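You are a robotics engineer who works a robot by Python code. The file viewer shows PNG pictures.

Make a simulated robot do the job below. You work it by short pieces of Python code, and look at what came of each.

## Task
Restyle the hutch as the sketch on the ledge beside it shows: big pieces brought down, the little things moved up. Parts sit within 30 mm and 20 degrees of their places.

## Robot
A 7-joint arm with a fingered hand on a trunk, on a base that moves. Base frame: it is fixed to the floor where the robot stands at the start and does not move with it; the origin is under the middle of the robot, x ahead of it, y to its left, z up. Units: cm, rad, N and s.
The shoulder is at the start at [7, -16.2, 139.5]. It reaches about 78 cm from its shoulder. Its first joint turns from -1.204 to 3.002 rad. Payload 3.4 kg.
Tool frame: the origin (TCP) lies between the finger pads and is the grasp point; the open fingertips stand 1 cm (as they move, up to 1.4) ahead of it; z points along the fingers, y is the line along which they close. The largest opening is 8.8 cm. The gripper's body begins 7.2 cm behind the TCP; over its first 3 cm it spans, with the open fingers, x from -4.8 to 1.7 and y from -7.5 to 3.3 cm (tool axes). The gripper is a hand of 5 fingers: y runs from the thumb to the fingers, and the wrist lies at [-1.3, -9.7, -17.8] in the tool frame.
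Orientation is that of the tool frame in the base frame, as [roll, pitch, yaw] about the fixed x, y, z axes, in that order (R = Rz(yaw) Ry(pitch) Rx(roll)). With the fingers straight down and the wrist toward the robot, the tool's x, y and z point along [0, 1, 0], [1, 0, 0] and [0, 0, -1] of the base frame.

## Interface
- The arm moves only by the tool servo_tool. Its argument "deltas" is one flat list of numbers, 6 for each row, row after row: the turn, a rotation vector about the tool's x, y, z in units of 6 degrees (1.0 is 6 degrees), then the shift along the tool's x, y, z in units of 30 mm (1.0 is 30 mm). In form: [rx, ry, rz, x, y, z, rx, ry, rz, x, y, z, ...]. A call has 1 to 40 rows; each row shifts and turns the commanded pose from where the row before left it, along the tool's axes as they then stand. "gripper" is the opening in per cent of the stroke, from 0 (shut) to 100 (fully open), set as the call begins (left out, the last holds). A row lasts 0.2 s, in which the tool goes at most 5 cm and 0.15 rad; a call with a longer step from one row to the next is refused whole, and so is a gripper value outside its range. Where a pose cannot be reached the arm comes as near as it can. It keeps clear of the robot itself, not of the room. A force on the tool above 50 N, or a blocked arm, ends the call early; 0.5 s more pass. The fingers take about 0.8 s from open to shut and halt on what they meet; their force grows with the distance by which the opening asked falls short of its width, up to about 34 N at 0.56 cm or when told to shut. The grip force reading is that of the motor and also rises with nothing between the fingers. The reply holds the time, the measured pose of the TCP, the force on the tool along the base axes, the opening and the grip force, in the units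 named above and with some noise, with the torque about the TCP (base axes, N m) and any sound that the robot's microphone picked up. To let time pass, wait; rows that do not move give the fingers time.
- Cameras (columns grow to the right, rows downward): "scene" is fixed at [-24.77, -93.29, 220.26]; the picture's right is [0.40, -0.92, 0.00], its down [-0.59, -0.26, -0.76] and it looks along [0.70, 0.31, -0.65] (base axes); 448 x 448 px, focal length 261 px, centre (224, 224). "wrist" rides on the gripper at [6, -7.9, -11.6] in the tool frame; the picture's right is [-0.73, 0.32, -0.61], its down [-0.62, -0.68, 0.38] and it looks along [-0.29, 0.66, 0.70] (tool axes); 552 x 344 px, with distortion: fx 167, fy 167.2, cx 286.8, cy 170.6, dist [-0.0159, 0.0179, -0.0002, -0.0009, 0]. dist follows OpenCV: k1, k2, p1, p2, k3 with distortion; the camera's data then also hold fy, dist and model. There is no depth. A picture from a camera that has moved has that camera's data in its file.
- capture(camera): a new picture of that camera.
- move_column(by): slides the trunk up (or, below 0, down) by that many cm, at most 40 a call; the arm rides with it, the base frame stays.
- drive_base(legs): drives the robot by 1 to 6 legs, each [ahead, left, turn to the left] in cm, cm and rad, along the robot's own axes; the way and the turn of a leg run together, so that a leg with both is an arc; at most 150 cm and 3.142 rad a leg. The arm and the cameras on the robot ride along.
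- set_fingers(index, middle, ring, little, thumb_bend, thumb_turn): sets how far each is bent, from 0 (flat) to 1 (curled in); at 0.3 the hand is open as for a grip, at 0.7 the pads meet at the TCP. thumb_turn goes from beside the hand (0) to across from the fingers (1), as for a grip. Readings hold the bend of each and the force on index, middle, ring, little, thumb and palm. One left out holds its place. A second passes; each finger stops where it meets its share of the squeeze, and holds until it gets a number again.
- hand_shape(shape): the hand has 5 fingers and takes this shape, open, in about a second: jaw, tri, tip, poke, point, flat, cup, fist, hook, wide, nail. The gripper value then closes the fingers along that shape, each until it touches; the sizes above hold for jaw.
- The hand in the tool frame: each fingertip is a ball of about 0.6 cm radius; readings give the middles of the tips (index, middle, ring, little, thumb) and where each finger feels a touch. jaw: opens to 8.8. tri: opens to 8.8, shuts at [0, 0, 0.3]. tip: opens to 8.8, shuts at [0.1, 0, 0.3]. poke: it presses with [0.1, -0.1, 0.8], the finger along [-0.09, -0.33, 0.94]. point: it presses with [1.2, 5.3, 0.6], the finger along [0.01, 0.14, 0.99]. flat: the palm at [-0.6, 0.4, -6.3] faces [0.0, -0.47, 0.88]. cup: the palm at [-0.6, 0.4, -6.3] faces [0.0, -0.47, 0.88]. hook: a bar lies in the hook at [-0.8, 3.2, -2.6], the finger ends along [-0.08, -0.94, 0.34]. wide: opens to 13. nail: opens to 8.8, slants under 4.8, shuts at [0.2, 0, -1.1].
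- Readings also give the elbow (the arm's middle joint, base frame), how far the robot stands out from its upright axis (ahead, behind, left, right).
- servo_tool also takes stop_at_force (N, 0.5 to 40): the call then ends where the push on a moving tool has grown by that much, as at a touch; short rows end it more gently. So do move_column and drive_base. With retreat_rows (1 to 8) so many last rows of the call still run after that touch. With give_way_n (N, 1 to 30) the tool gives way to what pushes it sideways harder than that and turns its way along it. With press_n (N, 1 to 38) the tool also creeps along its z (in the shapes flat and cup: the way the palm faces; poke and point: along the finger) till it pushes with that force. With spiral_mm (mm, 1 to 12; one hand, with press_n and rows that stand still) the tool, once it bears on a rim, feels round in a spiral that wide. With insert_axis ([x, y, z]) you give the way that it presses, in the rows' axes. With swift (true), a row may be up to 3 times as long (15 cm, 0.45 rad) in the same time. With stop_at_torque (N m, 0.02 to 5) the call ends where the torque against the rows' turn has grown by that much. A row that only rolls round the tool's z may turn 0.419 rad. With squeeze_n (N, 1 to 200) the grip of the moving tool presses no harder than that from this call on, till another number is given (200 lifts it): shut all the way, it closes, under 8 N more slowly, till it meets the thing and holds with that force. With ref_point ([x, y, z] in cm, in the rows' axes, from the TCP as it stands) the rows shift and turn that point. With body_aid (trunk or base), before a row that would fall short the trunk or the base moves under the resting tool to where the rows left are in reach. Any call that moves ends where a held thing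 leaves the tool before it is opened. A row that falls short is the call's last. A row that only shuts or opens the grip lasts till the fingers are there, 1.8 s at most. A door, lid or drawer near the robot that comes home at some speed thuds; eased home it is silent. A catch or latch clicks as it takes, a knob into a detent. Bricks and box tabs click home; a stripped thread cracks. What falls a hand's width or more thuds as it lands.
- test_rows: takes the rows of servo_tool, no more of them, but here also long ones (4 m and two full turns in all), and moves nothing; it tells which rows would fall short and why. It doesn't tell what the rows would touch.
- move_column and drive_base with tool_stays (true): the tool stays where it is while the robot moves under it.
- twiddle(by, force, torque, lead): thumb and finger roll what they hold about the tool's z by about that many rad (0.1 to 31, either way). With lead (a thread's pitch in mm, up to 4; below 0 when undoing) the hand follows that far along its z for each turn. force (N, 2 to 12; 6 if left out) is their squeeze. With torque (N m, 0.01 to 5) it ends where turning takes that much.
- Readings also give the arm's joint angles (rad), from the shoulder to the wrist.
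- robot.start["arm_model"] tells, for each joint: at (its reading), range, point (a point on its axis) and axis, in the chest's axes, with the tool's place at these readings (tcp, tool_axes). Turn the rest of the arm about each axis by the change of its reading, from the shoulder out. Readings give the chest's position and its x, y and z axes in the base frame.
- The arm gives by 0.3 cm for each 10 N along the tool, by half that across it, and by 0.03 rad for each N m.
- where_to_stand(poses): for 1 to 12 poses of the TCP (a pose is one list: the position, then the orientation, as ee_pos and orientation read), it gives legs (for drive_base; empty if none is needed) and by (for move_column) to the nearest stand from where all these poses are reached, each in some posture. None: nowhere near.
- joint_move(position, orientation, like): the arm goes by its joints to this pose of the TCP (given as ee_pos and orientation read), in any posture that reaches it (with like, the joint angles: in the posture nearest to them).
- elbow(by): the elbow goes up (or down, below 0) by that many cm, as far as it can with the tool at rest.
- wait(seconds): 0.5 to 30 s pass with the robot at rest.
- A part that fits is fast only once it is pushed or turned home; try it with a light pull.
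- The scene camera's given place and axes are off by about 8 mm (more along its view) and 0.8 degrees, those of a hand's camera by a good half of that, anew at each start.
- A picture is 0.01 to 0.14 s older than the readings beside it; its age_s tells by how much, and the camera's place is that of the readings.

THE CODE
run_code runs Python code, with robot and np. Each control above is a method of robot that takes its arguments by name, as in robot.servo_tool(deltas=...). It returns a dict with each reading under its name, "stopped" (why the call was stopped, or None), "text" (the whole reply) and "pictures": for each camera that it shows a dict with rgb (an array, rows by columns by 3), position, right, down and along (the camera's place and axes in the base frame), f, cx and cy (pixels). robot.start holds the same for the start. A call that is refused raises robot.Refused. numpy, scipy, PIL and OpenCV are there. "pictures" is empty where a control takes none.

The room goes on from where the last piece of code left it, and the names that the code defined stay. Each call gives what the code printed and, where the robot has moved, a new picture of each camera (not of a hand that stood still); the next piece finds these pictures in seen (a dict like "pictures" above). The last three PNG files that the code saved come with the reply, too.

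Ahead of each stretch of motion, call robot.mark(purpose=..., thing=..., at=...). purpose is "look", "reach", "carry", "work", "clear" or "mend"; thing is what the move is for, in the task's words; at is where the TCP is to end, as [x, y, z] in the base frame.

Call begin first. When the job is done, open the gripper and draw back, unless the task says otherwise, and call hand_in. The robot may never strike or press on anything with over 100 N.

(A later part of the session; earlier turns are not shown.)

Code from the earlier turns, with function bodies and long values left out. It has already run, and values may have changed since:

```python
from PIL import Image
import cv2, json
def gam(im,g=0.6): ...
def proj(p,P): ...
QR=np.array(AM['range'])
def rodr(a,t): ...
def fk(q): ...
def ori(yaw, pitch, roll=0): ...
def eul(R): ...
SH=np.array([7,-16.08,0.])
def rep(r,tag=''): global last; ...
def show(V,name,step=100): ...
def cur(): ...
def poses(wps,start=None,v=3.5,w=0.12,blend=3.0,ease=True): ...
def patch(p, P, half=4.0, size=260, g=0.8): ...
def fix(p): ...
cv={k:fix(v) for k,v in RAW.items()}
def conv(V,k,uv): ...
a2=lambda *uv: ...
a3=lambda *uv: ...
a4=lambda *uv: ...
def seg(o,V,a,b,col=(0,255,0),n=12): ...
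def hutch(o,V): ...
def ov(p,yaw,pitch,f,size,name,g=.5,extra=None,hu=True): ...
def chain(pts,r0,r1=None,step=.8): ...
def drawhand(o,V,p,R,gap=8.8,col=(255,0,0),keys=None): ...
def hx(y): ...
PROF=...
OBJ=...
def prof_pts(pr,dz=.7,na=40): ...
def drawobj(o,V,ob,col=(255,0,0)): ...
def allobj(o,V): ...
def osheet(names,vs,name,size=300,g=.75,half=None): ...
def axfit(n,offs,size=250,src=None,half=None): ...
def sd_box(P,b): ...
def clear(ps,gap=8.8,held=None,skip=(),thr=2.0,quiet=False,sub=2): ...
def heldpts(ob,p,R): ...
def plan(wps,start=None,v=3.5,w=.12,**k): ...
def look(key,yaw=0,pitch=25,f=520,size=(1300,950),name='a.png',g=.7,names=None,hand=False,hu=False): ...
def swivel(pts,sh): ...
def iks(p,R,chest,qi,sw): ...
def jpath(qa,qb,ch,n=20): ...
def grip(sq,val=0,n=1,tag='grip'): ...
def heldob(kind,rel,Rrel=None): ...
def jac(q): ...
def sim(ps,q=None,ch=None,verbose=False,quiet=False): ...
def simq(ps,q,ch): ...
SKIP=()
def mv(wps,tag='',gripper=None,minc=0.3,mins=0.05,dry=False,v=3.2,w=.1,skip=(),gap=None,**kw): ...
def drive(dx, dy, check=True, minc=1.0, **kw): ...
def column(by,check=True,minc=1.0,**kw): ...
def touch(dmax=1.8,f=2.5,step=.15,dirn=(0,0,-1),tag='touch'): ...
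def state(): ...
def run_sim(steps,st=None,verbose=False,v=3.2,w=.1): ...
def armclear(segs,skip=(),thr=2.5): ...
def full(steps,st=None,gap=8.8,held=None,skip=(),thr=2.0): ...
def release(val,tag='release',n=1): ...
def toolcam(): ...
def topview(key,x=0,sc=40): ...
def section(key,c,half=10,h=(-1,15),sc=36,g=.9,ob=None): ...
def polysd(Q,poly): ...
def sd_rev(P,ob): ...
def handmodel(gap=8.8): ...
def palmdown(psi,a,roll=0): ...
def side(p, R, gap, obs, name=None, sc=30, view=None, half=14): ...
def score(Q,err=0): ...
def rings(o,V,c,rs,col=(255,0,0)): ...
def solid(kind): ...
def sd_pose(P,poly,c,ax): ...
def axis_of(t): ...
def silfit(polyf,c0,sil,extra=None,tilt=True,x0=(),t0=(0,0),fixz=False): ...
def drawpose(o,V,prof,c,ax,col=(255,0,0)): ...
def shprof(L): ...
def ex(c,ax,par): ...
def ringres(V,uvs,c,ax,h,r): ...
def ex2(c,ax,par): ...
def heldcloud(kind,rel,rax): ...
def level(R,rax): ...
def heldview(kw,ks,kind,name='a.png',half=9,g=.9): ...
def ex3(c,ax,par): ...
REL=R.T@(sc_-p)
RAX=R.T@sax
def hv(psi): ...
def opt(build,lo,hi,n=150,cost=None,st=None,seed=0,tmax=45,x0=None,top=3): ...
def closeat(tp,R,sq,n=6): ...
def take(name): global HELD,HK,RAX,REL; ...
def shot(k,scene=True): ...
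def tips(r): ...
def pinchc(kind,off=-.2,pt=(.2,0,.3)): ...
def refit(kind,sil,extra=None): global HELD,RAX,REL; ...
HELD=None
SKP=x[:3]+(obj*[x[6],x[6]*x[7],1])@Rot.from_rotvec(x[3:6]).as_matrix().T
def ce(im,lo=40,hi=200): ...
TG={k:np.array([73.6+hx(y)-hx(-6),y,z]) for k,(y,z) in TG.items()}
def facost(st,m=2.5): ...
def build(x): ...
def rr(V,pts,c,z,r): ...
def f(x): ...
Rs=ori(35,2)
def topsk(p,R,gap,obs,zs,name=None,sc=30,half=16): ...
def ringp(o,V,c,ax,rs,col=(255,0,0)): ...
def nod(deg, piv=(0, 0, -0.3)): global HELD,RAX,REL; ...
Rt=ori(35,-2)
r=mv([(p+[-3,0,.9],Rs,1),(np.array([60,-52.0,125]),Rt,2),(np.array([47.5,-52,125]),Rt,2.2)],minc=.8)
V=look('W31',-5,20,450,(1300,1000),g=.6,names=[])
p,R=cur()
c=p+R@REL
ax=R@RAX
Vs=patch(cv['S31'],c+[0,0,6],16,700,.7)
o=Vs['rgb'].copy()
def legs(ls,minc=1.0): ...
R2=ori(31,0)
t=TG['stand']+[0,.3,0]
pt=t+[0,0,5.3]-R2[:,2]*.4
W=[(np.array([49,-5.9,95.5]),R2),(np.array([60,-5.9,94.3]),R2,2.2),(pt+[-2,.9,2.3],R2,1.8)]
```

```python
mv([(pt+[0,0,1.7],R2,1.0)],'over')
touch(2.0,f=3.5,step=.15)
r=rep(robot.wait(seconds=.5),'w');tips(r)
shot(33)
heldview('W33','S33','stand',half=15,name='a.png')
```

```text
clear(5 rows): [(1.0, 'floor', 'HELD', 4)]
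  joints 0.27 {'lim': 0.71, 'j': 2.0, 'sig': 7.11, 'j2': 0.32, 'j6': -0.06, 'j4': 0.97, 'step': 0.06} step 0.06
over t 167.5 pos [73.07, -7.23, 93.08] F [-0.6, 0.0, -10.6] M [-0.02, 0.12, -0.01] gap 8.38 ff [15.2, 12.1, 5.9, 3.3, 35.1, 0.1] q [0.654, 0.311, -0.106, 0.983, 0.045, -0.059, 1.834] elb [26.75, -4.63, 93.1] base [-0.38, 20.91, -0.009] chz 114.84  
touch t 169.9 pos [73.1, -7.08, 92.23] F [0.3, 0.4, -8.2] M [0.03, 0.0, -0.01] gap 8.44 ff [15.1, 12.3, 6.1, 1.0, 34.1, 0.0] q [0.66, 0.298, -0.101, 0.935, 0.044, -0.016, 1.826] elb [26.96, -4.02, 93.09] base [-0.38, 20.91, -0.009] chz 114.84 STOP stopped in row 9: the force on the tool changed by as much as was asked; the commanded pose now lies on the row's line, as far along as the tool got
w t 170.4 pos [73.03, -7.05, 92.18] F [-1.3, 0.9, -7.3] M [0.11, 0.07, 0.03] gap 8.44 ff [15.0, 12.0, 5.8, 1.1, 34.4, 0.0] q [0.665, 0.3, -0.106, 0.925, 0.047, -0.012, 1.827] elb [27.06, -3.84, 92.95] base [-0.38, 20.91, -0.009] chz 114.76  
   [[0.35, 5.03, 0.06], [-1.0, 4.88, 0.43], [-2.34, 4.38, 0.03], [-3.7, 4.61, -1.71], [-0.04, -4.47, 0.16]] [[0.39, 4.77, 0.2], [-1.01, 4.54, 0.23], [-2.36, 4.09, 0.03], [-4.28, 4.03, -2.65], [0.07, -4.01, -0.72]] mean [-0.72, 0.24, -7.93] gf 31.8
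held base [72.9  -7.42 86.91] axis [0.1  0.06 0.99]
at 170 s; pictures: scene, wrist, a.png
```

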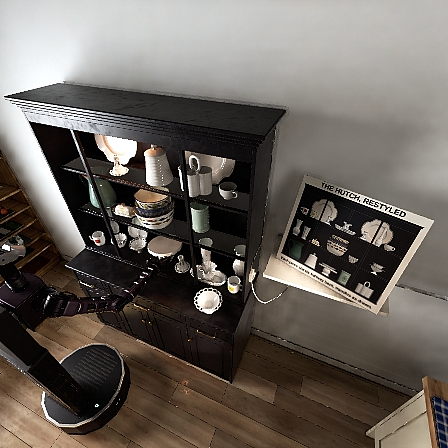

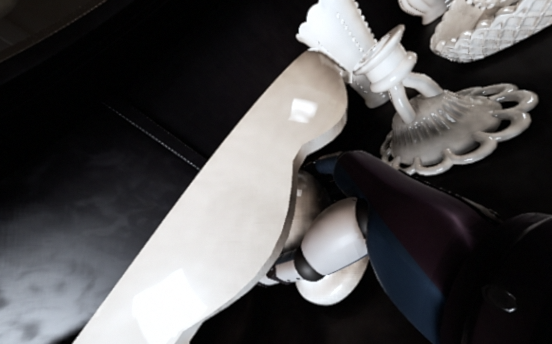

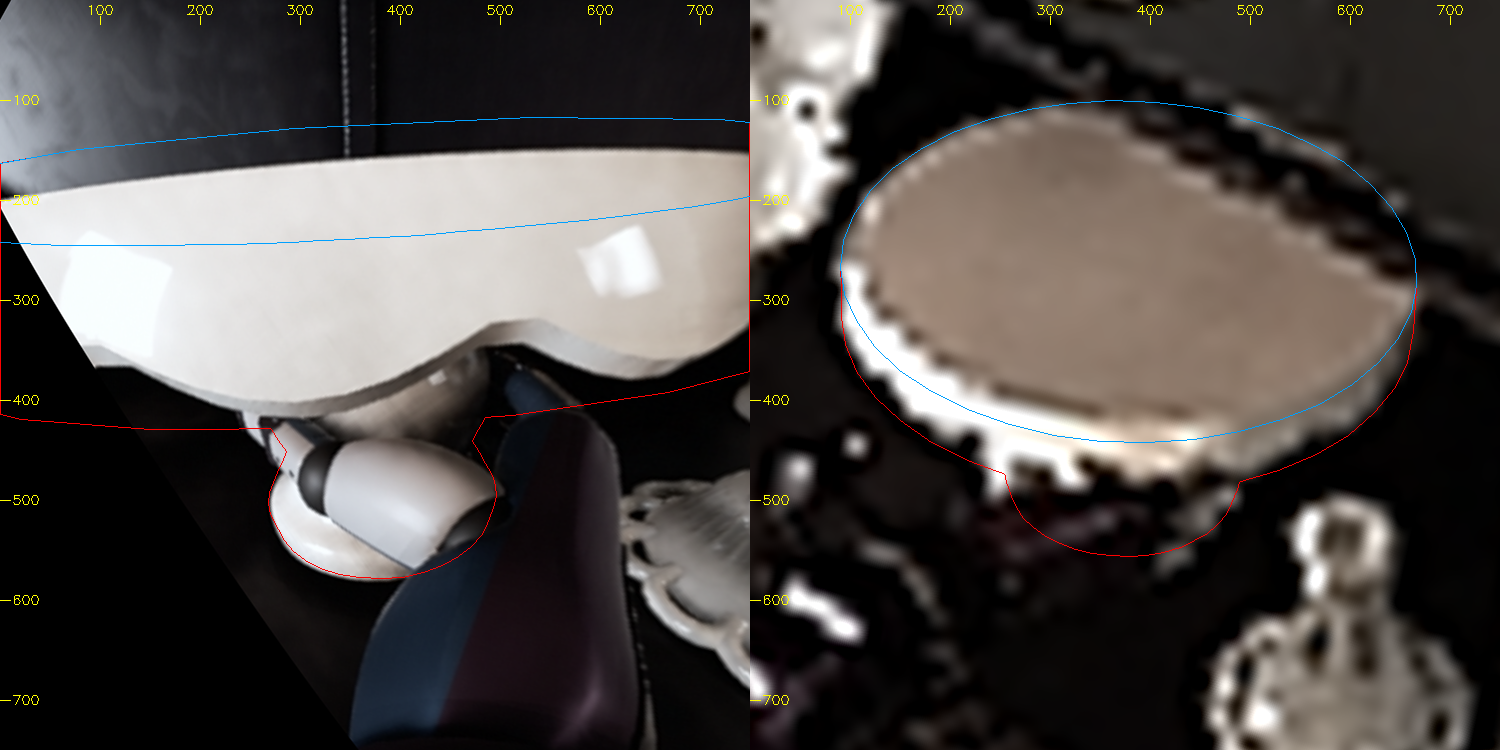

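```python
touch(.8,f=6.5,step=.1)
r=rep(robot.wait(seconds=.5),'w');tips(r)
shot(34)
heldview('W34','S34','stand',half=15,name='a.png')
```

```text
touch t 172.6 pos [73.09, -7.19, 91.68] F [-2.7, -1.0, -3.3] M [0.09, -0.13, -0.04] gap 8.39 ff [16.6, 12.5, 5.9, 1.3, 34.8, 0.0] q [0.661, 0.293, -0.098, 0.897, 0.044, 0.023, 1.819] elb [26.96, -3.76, 93.11] base [-0.38, 20.91, -0.009] chz 114.72  
w t 173.1 pos [73.11, -7.18, 91.66] F [-3.3, -2.0, -3.4] M [0.04, -0.13, -0.02] gap 8.45 ff [17.1, 11.7, 5.7, 1.5, 35.5, 0.1] q [0.661, 0.293, -0.098, 0.897, 0.044, 0.023, 1.819] elb [26.82, -3.73, 92.92] base [-0.38, 20.91, -0.009] chz 114.71  
   [[0.42, 5.13, 0.12], [-1.0, 4.88, 0.43], [-2.34, 4.38, 0.03], [-3.72, 4.32, -1.32], [-0.17, -4.53, 0.22]] [[0.37, 4.82, 0.08], [-0.89, 4.58, 0.29], [-2.34, 4.14, 0.08], [-4.02, 3.77, -1.81], [0.02, -4.0, -0.9]] mean [-2.39, -1.59, -3.49] gf 31.9
held base [73.03 -7.57 86.39] axis [0.1  0.06 0.99]
at 173 s; pictures: scene, wrist, a.png
```

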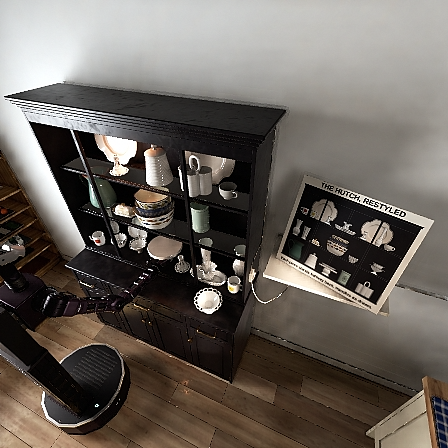

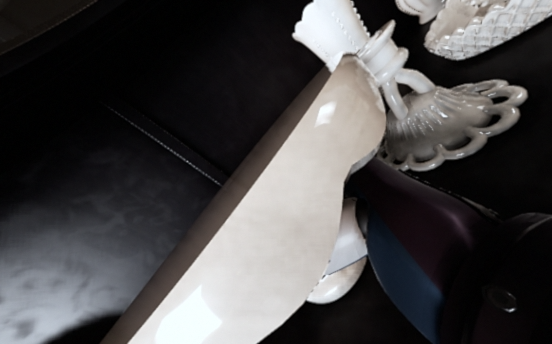

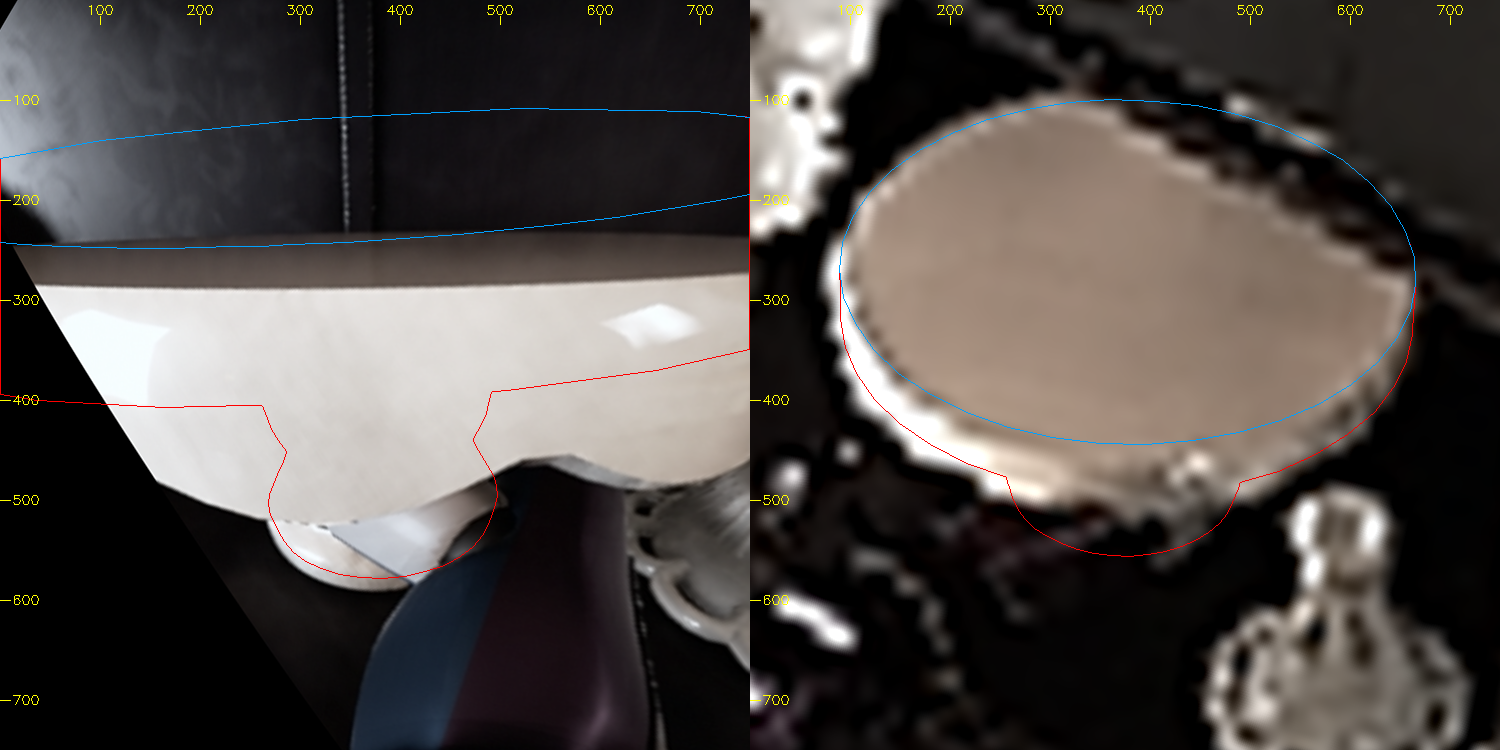

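```python
robot.mark(purpose='clear',thing='cake stand',at=[55,-8,93])
r=release(85);tips(r);HELD=None
OBJ['stand']=('stand',72.7,-7.7,86.2)
shot(35)
def sheet(P,half=8,size=330,n=8,name='a.png',keys=None,g=.8):
    L=[]
    for k,p in cv.items():
        if keys and k not in keys: continue
        d=np.array(P)-p['position'];D=np.linalg.norm(d)
        if d@p['along']<.3*D: continue
        uv=proj(p,P)[0];H,Wd=p['rgb'].shape[:2]
        if 10<uv[0]<Wd-10 and 10<uv[1]<H-10: L.append((D/p['f'],k))
    L.sort();T=[]
    for s,k in L[:n]:
        o=patch(cv[k],P,half,size,g)['rgb'].copy();d=np.array(P)-cv[k]['position']
        cv2.putText(o,'%s az%.0f el%.0f d%.0f'%(k,np.degrees(np.arctan2(d[1],d[0])),np.degrees(np.arcsin(-d[2]/np.linalg.norm(d))),np.linalg.norm(d)),(4,16),0,.5,(0,255,255),1);T.append(o)
    while len(T)%4: T.append(np.zeros_like(T[0]))
    Image.fromarray(np.vstack([np.hstack(T[i:i+4]) for i in range(0,len(T),4)])).save(name);print([k for s,k in L])
sheet([66.1,45.3,90.5],name='a.png',n=12);sheet([67.2,-59.2,90.5],name='b.png',n=12)
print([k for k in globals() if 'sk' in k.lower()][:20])
```

```text
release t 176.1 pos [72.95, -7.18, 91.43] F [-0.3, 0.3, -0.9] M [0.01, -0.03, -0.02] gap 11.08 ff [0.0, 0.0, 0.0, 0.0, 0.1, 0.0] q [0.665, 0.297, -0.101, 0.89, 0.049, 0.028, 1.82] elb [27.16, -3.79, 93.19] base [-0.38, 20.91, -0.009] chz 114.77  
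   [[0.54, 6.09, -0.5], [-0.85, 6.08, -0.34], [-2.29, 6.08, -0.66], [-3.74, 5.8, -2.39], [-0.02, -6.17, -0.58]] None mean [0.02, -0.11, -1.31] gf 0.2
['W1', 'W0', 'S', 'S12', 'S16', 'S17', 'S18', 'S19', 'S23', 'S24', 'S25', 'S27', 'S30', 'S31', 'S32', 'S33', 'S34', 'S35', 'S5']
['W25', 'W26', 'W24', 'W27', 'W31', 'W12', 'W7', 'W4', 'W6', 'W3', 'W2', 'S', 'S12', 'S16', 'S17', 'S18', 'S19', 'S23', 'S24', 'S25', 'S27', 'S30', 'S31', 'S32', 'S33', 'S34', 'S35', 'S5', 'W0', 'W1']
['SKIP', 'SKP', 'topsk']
at 176 s; pictures: scene, wrist, a.png, b.png
```

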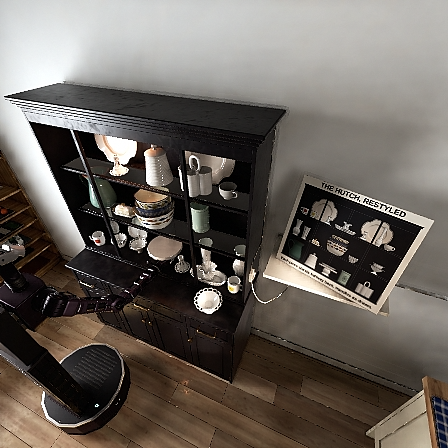

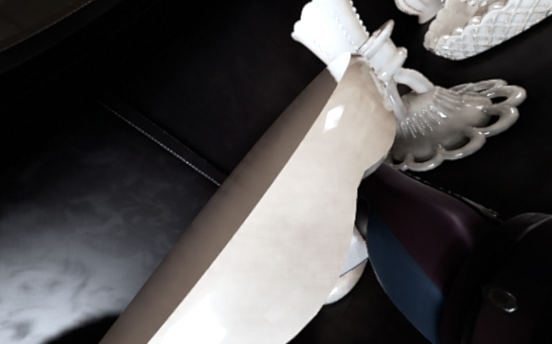

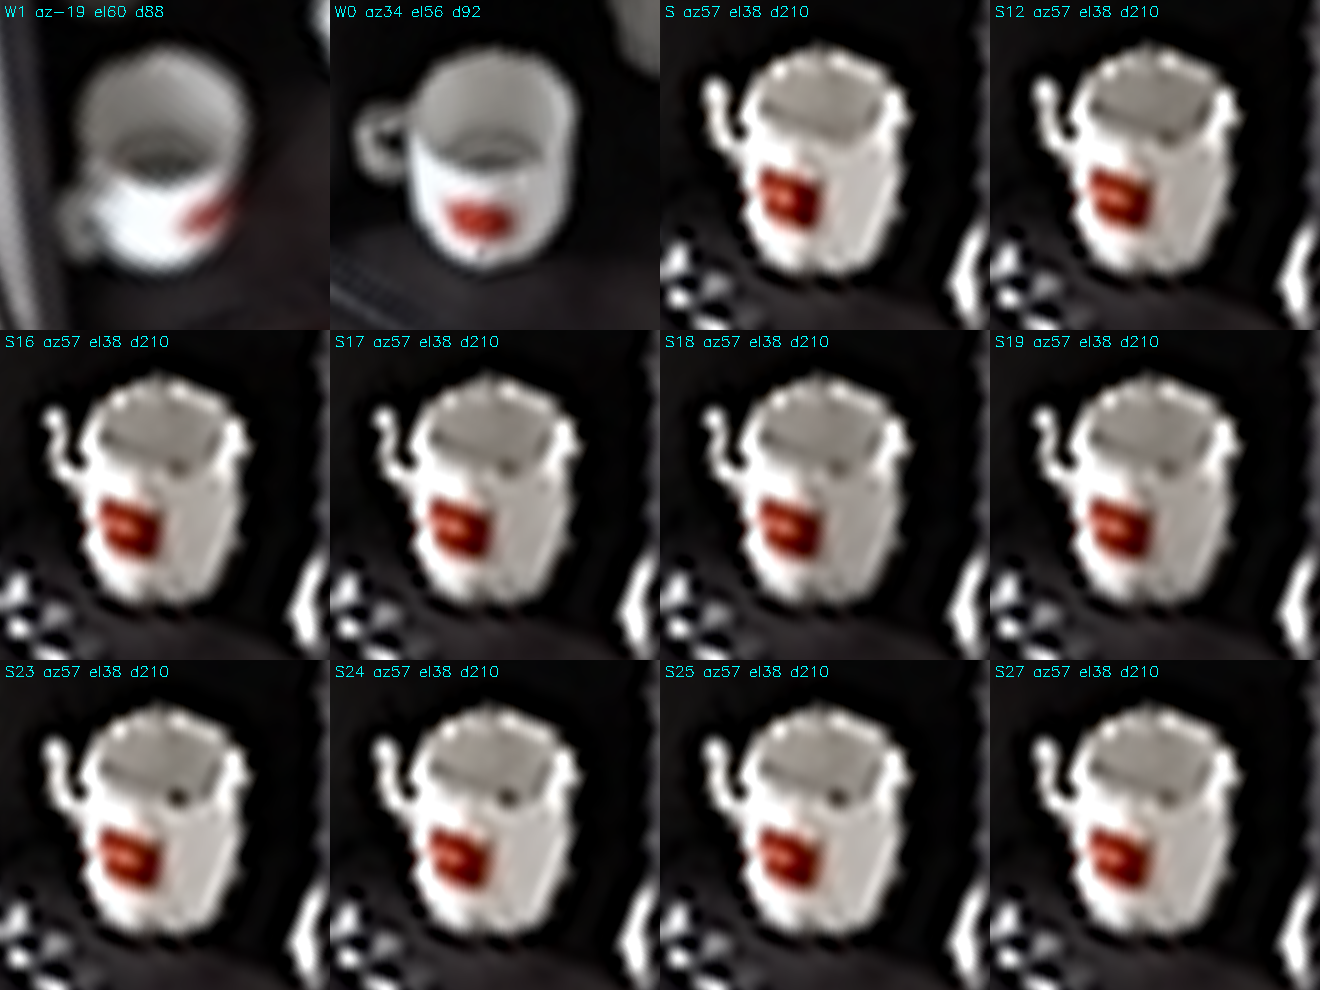

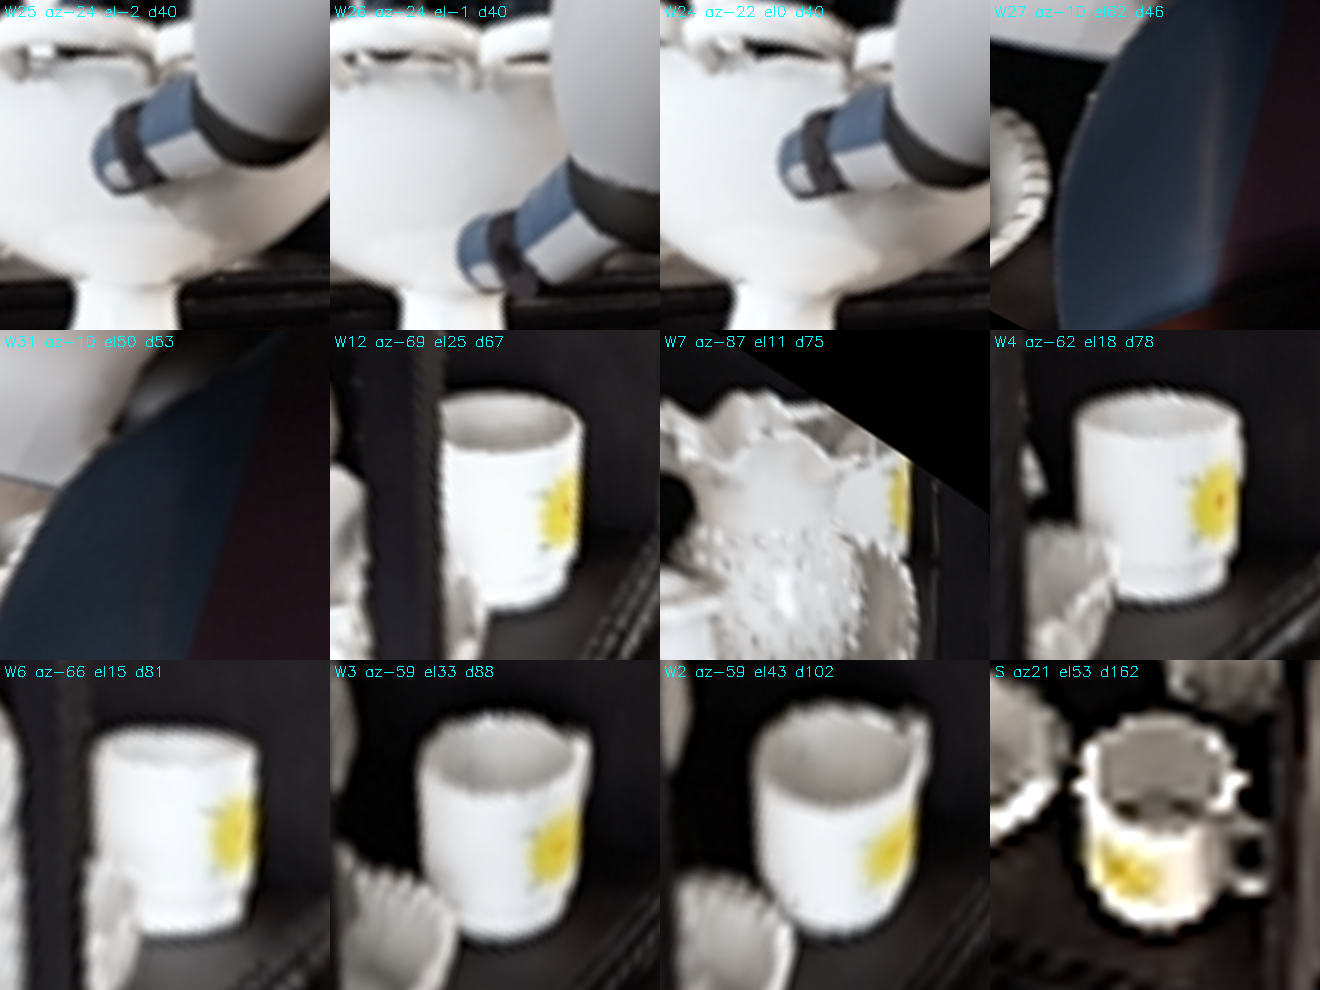

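```python
import os,glob
print(sorted(glob.glob('*.png')), os.getcwd())
print(SKP if not isinstance(SKP,dict) else {k:(v if np.size(v)<20 else np.shape(v)) for k,v in SKP.items()})
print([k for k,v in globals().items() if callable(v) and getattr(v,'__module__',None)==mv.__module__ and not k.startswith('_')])
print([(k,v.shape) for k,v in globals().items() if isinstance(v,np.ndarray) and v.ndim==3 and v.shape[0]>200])
```

```text
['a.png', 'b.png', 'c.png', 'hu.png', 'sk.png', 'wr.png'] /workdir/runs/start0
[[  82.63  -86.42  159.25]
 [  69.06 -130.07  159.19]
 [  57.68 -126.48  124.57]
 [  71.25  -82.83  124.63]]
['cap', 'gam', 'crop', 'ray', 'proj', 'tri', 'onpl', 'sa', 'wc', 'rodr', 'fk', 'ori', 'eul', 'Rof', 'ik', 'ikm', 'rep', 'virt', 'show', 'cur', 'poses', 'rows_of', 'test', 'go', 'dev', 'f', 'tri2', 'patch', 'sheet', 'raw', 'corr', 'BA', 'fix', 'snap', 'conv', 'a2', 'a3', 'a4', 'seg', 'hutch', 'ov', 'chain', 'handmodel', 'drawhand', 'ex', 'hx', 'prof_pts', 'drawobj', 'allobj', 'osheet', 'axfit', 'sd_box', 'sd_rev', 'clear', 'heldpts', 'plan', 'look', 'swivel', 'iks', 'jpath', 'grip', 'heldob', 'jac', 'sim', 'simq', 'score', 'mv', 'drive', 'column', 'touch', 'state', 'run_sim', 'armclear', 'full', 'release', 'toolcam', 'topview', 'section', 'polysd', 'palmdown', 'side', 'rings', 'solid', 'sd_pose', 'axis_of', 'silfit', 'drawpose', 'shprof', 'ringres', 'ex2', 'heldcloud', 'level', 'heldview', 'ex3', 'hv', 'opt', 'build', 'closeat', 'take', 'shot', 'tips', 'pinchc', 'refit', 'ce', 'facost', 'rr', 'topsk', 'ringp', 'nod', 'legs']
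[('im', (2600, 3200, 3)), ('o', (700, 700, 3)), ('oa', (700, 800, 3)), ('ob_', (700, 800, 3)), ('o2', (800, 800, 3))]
at 176 s; pictures: none, as the robot has not moved
```

View /workdir/runs/start0/sk.png

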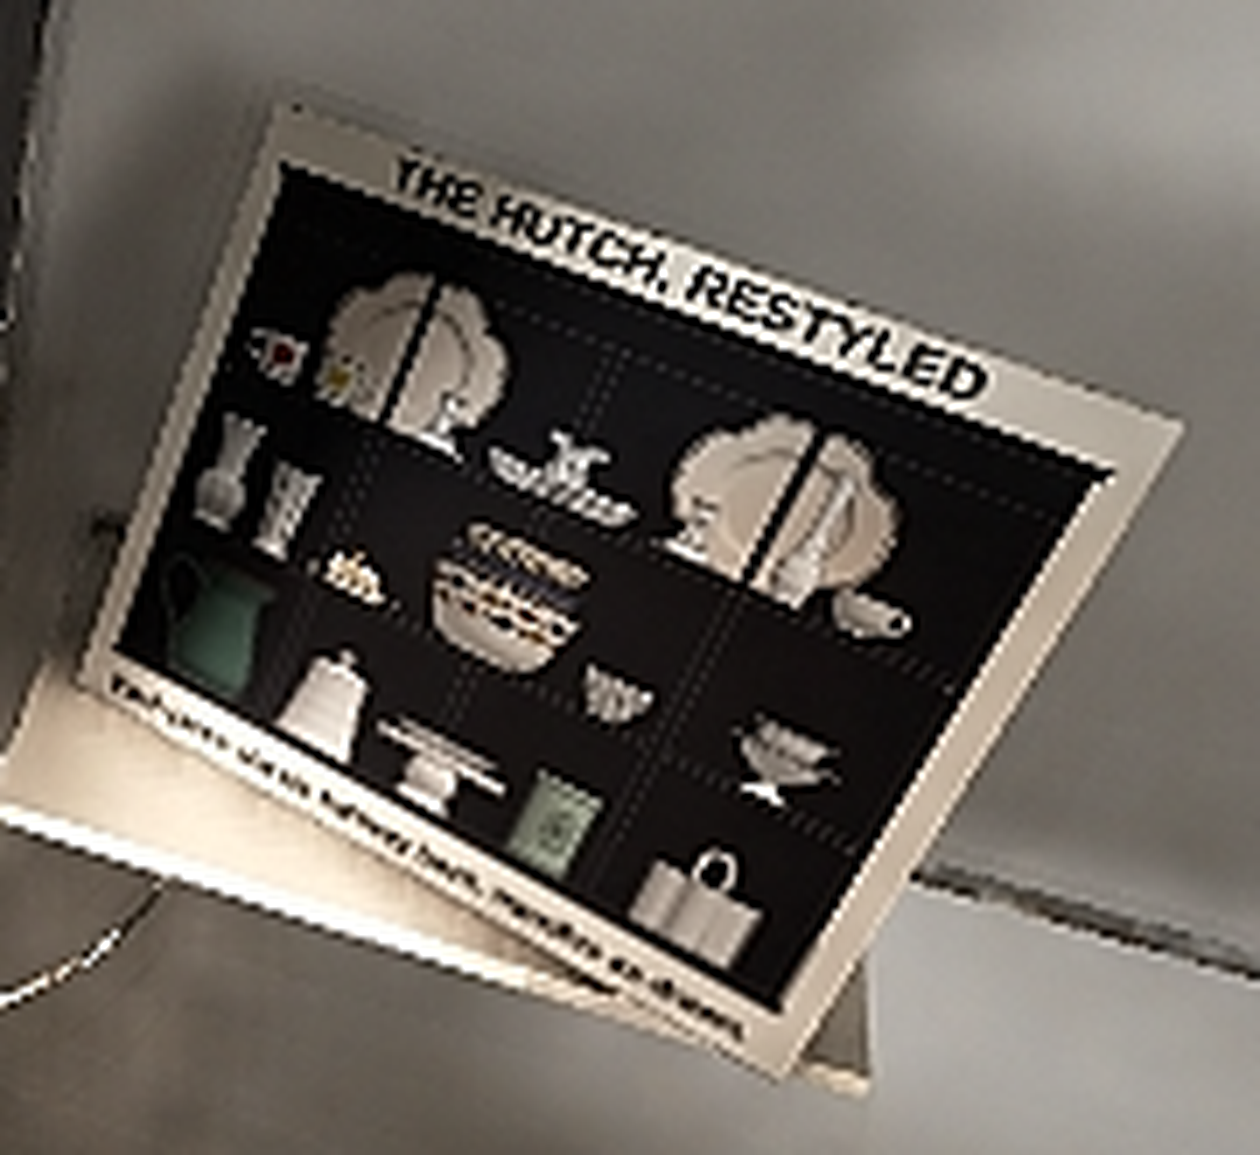

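```python
def skview(key,u0=0,u1=1,v0=0,v1=1,Wd=1500,g=.8):
    A,B,C,D=SKP;asp=np.linalg.norm(D-A)*(v1-v0)/(np.linalg.norm(B-A)*(u1-u0));Hh=int(Wd*asp)
    U,V=np.meshgrid(np.linspace(u0,u1,Wd),np.linspace(v0,v1,Hh));P=A+U[...,None]*(B-A)+V[...,None]*(D-A)
    uv=proj(cv[key],P.reshape(-1,3)).reshape(Hh,Wd,2).astype(np.float32)
    return cv2.remap(gam(cv[key]['rgb'],g),uv[...,0],uv[...,1],cv2.INTER_CUBIC)
cS=SKP.mean(0)
for k,p in cv.items():
    d=cS-p['position'];uv=proj(p,cS)[0]
    if k[0]=='W' and d@p['along']>0 and 0<uv[0]<552 and 0<uv[1]<344: print(k,np.linalg.norm(d).round(),uv.round())
Image.fromarray(skview('WK')).save('a.png');Image.fromarray(skview('S35')).save('b.png')
```

```text
W0 134.0 [475. 283.]
W1 174.0 [514. 320.]
W24 90.0 [454. 174.]
W25 91.0 [465. 202.]
W26 91.0 [465. 202.]
WK 35.0 [236. 123.]
WK2 35.0 [236. 123.]
at 176 s; pictures: a.png, b.png
```

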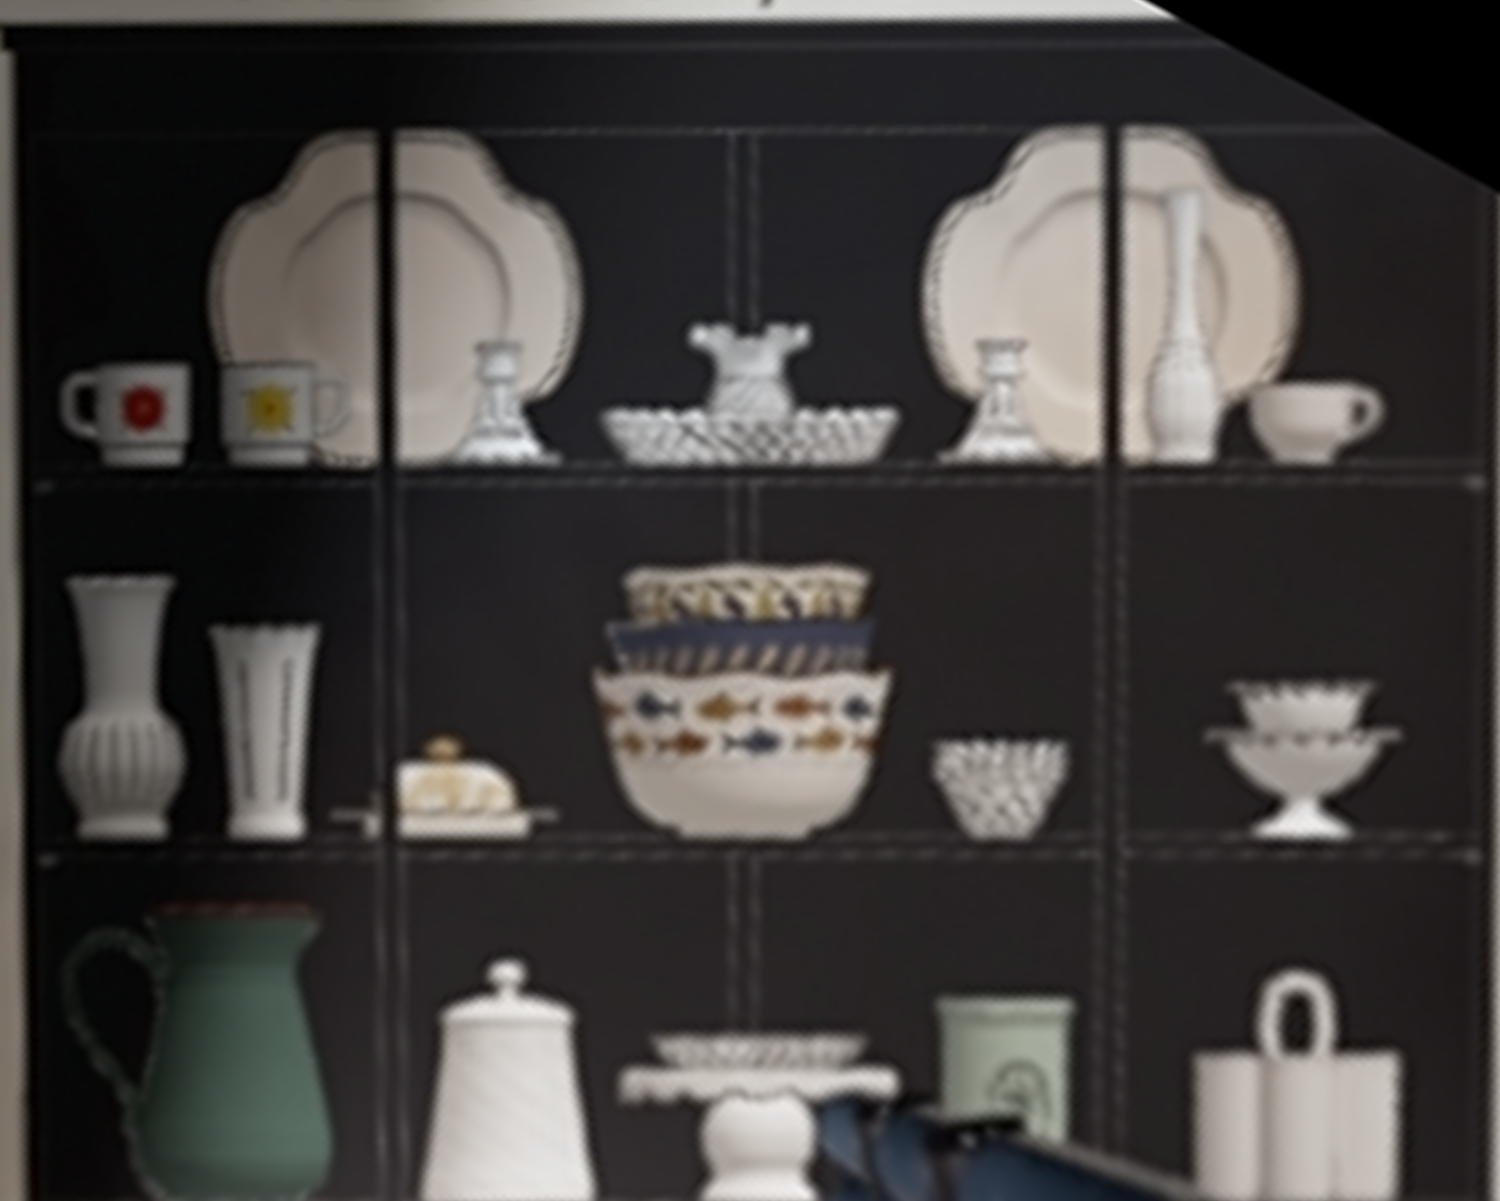

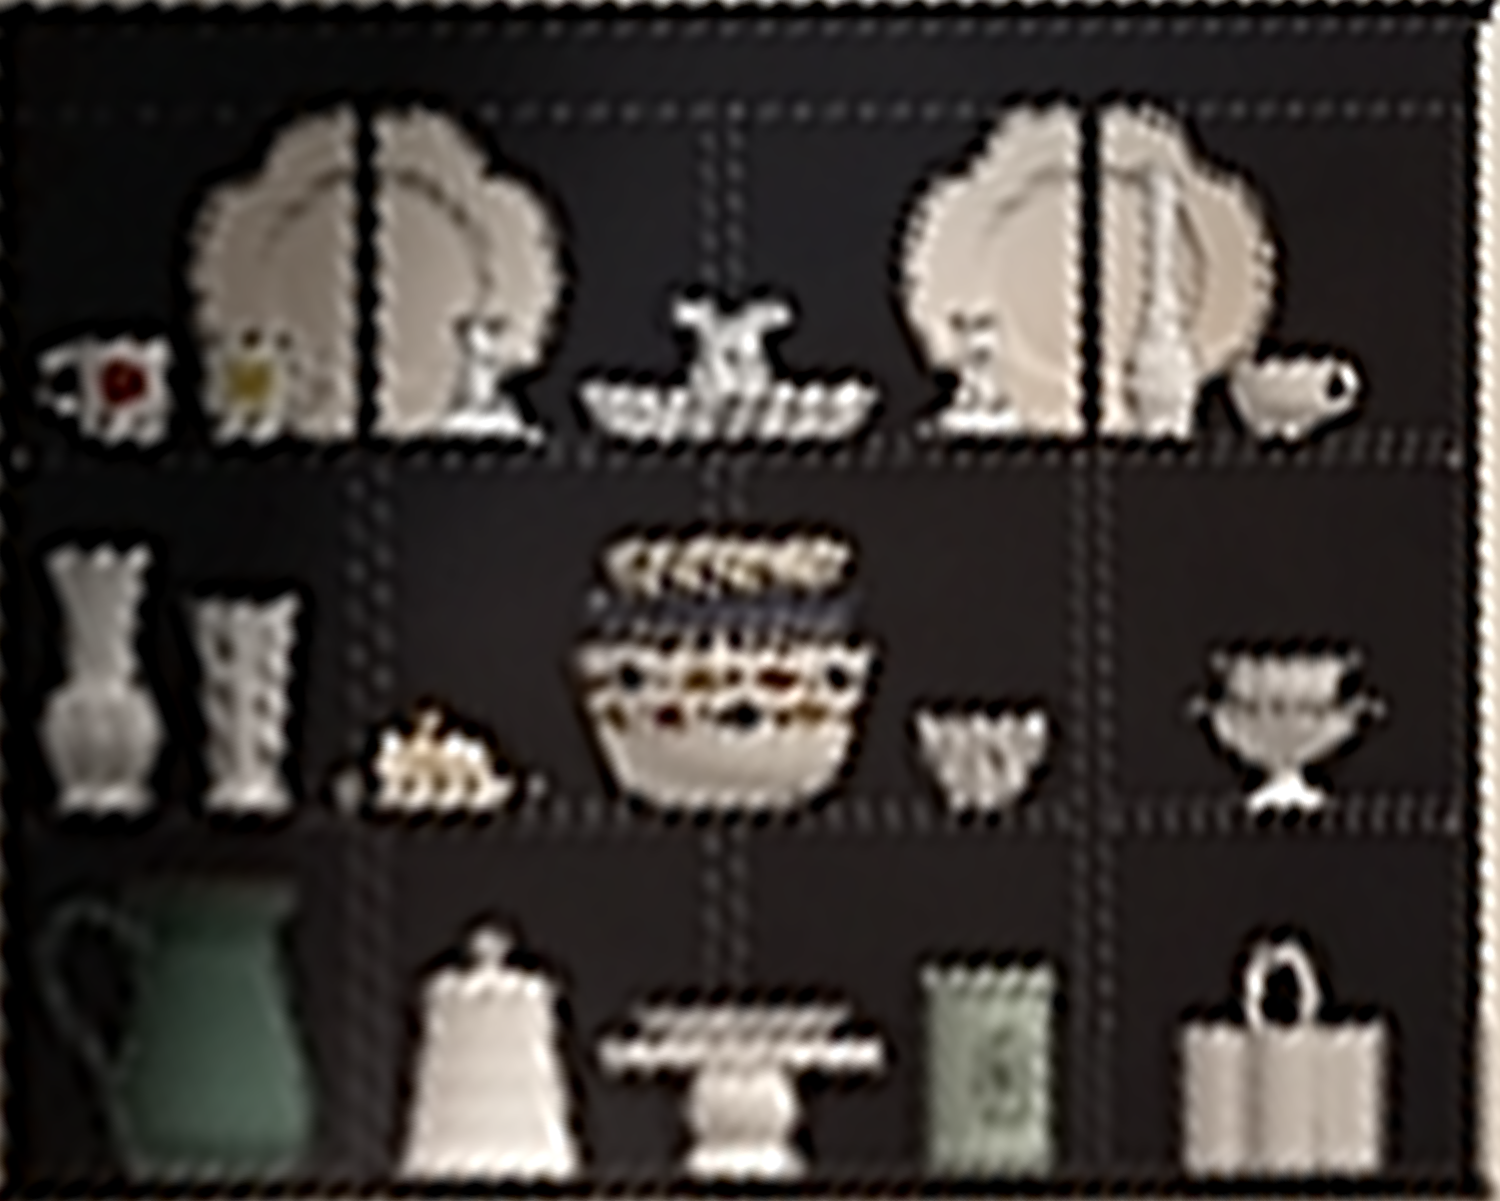

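```python
print(robot.start['text'][:2500])
for a in (10,25):
    R=palmdown(0,a);print(a,robot.where_to_stand(poses=[[73,43,154.5]+list(eul(R))])['text'])
```

```text
clock: 0.0
ee_pos: [30.43, 10.71, 154.8]
orientation: [3.142, -0.002, 1.568]
force: [0.3, 0.1, 0.6]
moment: [0.03, 0.0, 0.0]
finger_gap: 8.76
gripper_force: 0.1
shape: jaw
bend: [0.3, 0.3, 0.3, 0.3, 0.3, 0.97]
finger forces: [0.0, 0.0, 0.0, 0.0, 0.0, 0.0]
fingertips: [[0.49, 4.99, 0.21], [-0.89, 4.97, 0.29], [-2.26, 4.93, -0.03], [-3.58, 4.82, -1.56], [-0.02, -4.99, 0.1]]
joint angles: [2.958, 0.068, -1.833, 1.59, -0.824, 1.41, -1.784]
elbow: [13.25, -15.81, 169.7]
trunk travel left (down, up): [-88.1, 5.9]
robot x, y, heading: [-0.16, -0.06, 0.002]
stands out: [36.9, 26.1, 26.1, 26.1]
chest position: [0.04, -0.07, 139.38]
chest axes: [[1.0, 0.0, 0.0], [0.0, 1.0, 0.0006], [0.0, -0.0006, 1.0]]
10 legs: [[22.5, 52.5, 0.0]]
by: 30.0
25 legs: [[7.5, 22.5, 0.0], [0.0, 0.0, 0.262]]
by: 30.0
at 176 s; pictures: scene, wrist
```

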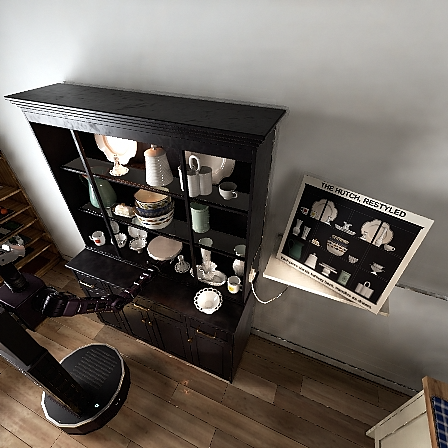

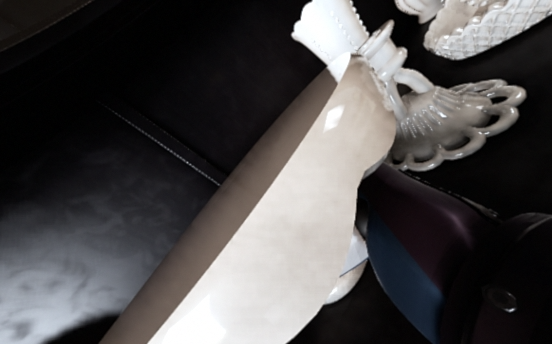

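```python
print(QR.round(2).tolist(),SH)
def best(p,R,chs,q0=(.5,.3,0,1.3,0,0,1.5),sws=range(-10,131,20),allr=False):
    out=[]
    for ch in chs:
        q=np.array(q0,float)
        for sw in sws:
            q,e,pts=iks(p,R,np.array(ch,float),q,sw)
            if e<.3:
                s=score(q[None]);out.append((round(s[0],2),ch,sw,q.round(2),s[1]['j']))
    out.sort(key=lambda r:-r[0]);return out if allr else (out[0] if out else None)
print('now sw',swivel(fk(last['joint angles'])[2],SH))
for a in (10,20,30,45):
  for psi in (0,-20,20):
    R=palmdown(psi,a);p=np.array([73 if a<25 else 69.5,33,154.5])
    print(a,psi,best(p,R,[(x,y,145) for x in (2,10) for y in (40,50,60)]))
for yaw,pit in ((43,10),(43,25),(43,40),(70,20),(70,40),(-30,10),(-30,30)):
    R=ori(yaw,pit);p=np.array([73,43,153.5]);print('side',yaw,pit,best(p,R,[(x,y,145) for x in (2,10) for y in (40,50,60,70)]))
```

```text
[[-1.15, 2.97], [-0.4, 2.57], [-2.57, 2.57], [0.03, 2.51], [-2.86, 2.86], [-1.41, 1.41], [-3.0, 3.0]] [  7.   -16.08   0.  ]
now sw 19.188337071750986
10 0 (0.33, (10, 40, 145), 130, array([ 2.4 ,  0.28, -2.2 ,  1.16,  1.86, -1.01,  0.79]), 3.0)
10 -20 (0.26, (10, 50, 145), 130, array([ 2.45,  0.37, -2.3 ,  1.18,  1.74, -1.14,  1.01]), 3.0)
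10 20 (0.33, (10, 40, 145), 110, array([ 2.25,  0.42, -1.91,  1.12,  1.87, -1.03,  0.36]), 6.0)
20 0 (0.33, (2, 50, 145), 90, array([ 2.02,  0.45, -1.59,  0.89,  1.33, -1.07,  0.51]), 6.0)
20 -20 (0.3, (10, 60, 145), 110, array([ 2.4 ,  0.7 , -2.14,  1.38,  1.34, -1.11,  1.03]), 6.0)
20 20 (0.33, (10, 40, 145), 90, array([ 2.05,  0.56, -1.53,  1.36,  1.42, -1.06,  0.56]), 6.0)
30 0 (0.33, (2, 40, 145), 110, array([ 2.18,  0.42, -1.87,  1.34,  1.11, -0.98,  1.14]), 6.0)
30 -20 (0.33, (2, 60, 145), 110, array([ 2.29,  0.67, -2.09,  1.32,  1.1 , -1.  ,  1.15]), 6.0)
30 20 (0.33, (2, 40, 145), 70, array([ 1.76,  0.5 , -1.15,  1.29,  1.08, -1.05,  0.48]), 6.0)
45 0 (0.33, (2, 40, 145), 110, array([ 2.13,  0.5 , -1.89,  1.57,  0.64, -0.99,  1.5 ]), 6.0)
45 -20 (0.33, (2, 60, 145), 110, array([ 2.26,  0.75, -2.12,  1.55,  0.64, -1.01,  1.5 ]), 6.0)
45 20 (0.33, (2, 40, 145), 50, array([ 1.43,  0.48, -0.75,  1.52,  0.69, -1.02,  0.48]), 6.0)
side 43 10 (0.33, (2, 50, 145), 50, array([ 1.33,  0.41, -0.77,  1.5 ,  0.32, -1.08,  2.15]), 6.0)
side 43 25 (0.33, (2, 40, 145), 110, array([ 2.03,  0.24, -1.82,  1.24,  0.91, -0.95,  2.57]), 7.0)
side 43 40 (0.33, (2, 40, 145), 110, array([ 2.05,  0.12, -1.78,  0.97,  1.21, -1.07,  2.13]), 6.0)
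side 70 20 (0.33, (2, 40, 145), 30, array([ 1.38,  0.12, -0.49,  1.13,  0.74, -1.05,  1.35]), 6.0)
side 70 40 (0.33, (2, 40, 145), 70, array([ 1.78,  0.2 , -1.16,  0.87,  1.2 , -1.04,  1.34]), 6.0)
side -30 10 (0.05, (2, 70, 145), -10, array([ 1.4 , -0.18,  0.14,  0.79, -1.45, -1.36,  2.37]), 6.0)
side -30 30 (-0.25, (2, 70, 145), -10, array([ 1.77, -0.09, -0.05,  0.2 , -1.03, -1.53,  2.36]), 6.0)
at 176 s; pictures: none, as the robot has not moved
```

```python
p0,R0=cur();h0=R0[:,2]
OUT=[(p0-h0*5.5+[0,0,.5],R0,1.6),(p0-h0*5.5+[-8,-1.2,.7],ori(31,0),2.2),(p0-h0*5.5+[-15,0,1.5],ori(31,2),2.8)]
clear(poses(OUT,v=3.2,w=.1),gap=11.1,thr=2.5)
m=np.array(OBJ['red'][1:4]);T=TG['red']
def build(x):
    bx,by,pit,e1,col,e2=x
    Rg=ori(70,pit);Rt=ori(41,pit);g=m+[0,0,5.8];t=T+[0,0,5.8];D=np.array([bx+.4,by-20.9,0]);hh=hv(70)
    pre=g-hh*4+[-5,0,8]
    S=[('arm',OUT+[((48,pre[1]-D[1]-2,103),ori(62,pit))]),('base',D)]
    if col>2: S+=[('base',[0,0,col])]
    if abs(e1)>3: S+=[('elbow',e1)]
    S+=[('arm',[(pre,Rg),(g-hh*2.5+[0,0,5.5],Rg),(g,Rg)]),('arm',[(g+[0,0,3],Rg),((53,43,100),ori(62,pit)),((51,42,126.5+col),ori(48,pit))]),('base',[0,0,30.3-col])]
    if abs(e2)>3: S+=[('elbow',e2)]
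    return S+[('arm',[((60,42,156.3),Rt),(t+[0,0,1.8],Rt),(t,Rt)])]
print(hv(70))
x=opt(build,[-3,40,12,-1,0,-1],[8,66,32,1,1,20],n=90,cost=lambda x,s:facost(s)+.002*abs(x[5]),tmax=50)
```

```text
clear(12 rows): [(-0.4, 'floor', 'palm', 0), (0.3, 'o:stand', 'fing', 0), (0.4, 'o:c2', 'fing', 3), (2.0, 'counter', 'wrist', 0)]
[0.34 0.94 0.  ]
-0.125 [ 0.9 63.  22.  -0.5  0.2  7.3] -0.05 {'lim': -0.05, 'j': 6.0, 'sig': 3.18, 'j2': 1.42, 'j6': 0.03, 'j4': 0.89, 'step': 0.35} [ 1.82  0.75 -1.48  1.32  0.91 -0.82  2.11]
-0.141 [-0.8 63.8 24.3 -0.1  0.  16.7] -0.05 {'lim': -0.05, 'j': 6.0, 'sig': 2.13, 'j2': 1.49, 'j6': 0.03, 'j4': 0.89, 'step': 0.37} [ 2.29  0.53 -2.47  1.19  1.38 -0.34  2.31]
-0.146 [ 3.6 61.9 19.2 -0.6  0.3  5. ] -0.07 {'lim': -0.07, 'j': 6.0, 'sig': 2.15, 'j2': 1.34, 'j6': 0.03, 'j4': 0.89, 'step': 0.28} [ 1.58  0.78 -1.1   1.52  0.73 -1.01  2.1 ]
90 tries
at 176 s; pictures: none, as the robot has not moved
```

```python
s=full(build([.9,63,22,0,0,7]),gap=11,skip=('red',))
print(topsk(p0-h0*5.5,R0,11.1,[OBJ['stand'],OBJ['c2']],[87,91],'a.png').shape)
```

```text
arm {'lim': 0.31, 'j': 4.0, 'sig': 3.15, 'j2': 1.41, 'j6': 0.03, 'j4': 0.89, 'step': 0.15} err 0 step 0.15 end [-0.21  1.41  0.07  2.2   0.74 -0.35  1.99] sw 87
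 arm {'lim': 0.31, 'j': 4.0, 'sig': 3.15, 'j2': 1.42, 'j6': -0.32, 'j4': 1.32, 'step': 0.35} err 0 step 0.35 end [ 0.77  0.78 -0.8   1.32  1.64 -0.36  0.68] sw 66
 arm {'lim': -0.04, 'j': 6.0, 'sig': 3.35, 'j2': 1.26, 'j6': -0.33, 'j4': 1.32, 'step': 0.31} err 0 step 0.31 end [ 1.26  1.07 -0.41  2.17  1.04 -1.46  1.99] sw 48
 elbow [ 1.95  1.3  -1.3   2.17  1.13 -1.11  2.18] sw 72
 arm {'lim': 0.3, 'j': 6.0, 'sig': 7.89, 'j2': 1.3, 'j6': -0.84, 'j4': 1.33, 'step': 0.14} err 0 step 0.14 end [ 1.78  0.75 -1.42  1.33  0.89 -0.84  2.09] sw 81
score -0.04 {'lim': -0.04, 'j': 6.0, 'sig': 3.15, 'j2': 1.42, 'j6': 0.03, 'j4': 0.89, 'step': 0.35}
clear(18 rows): [(-0.4, 'floor', 'palm', 0), (0.3, 'o:stand', 'fing', 0), (0.4, 'o:c2', 'fing', 3)]
clear(16 rows): []
clear(10 rows): [(1.1, 'o:bowl', 'fing', 6.5)]
clear(16 rows): []
clear(12 rows): []
clear(10 rows): []
forearm: [(1.8, 'counter')]
(768, 960, 3)
at 176 s; pictures: a.png
```

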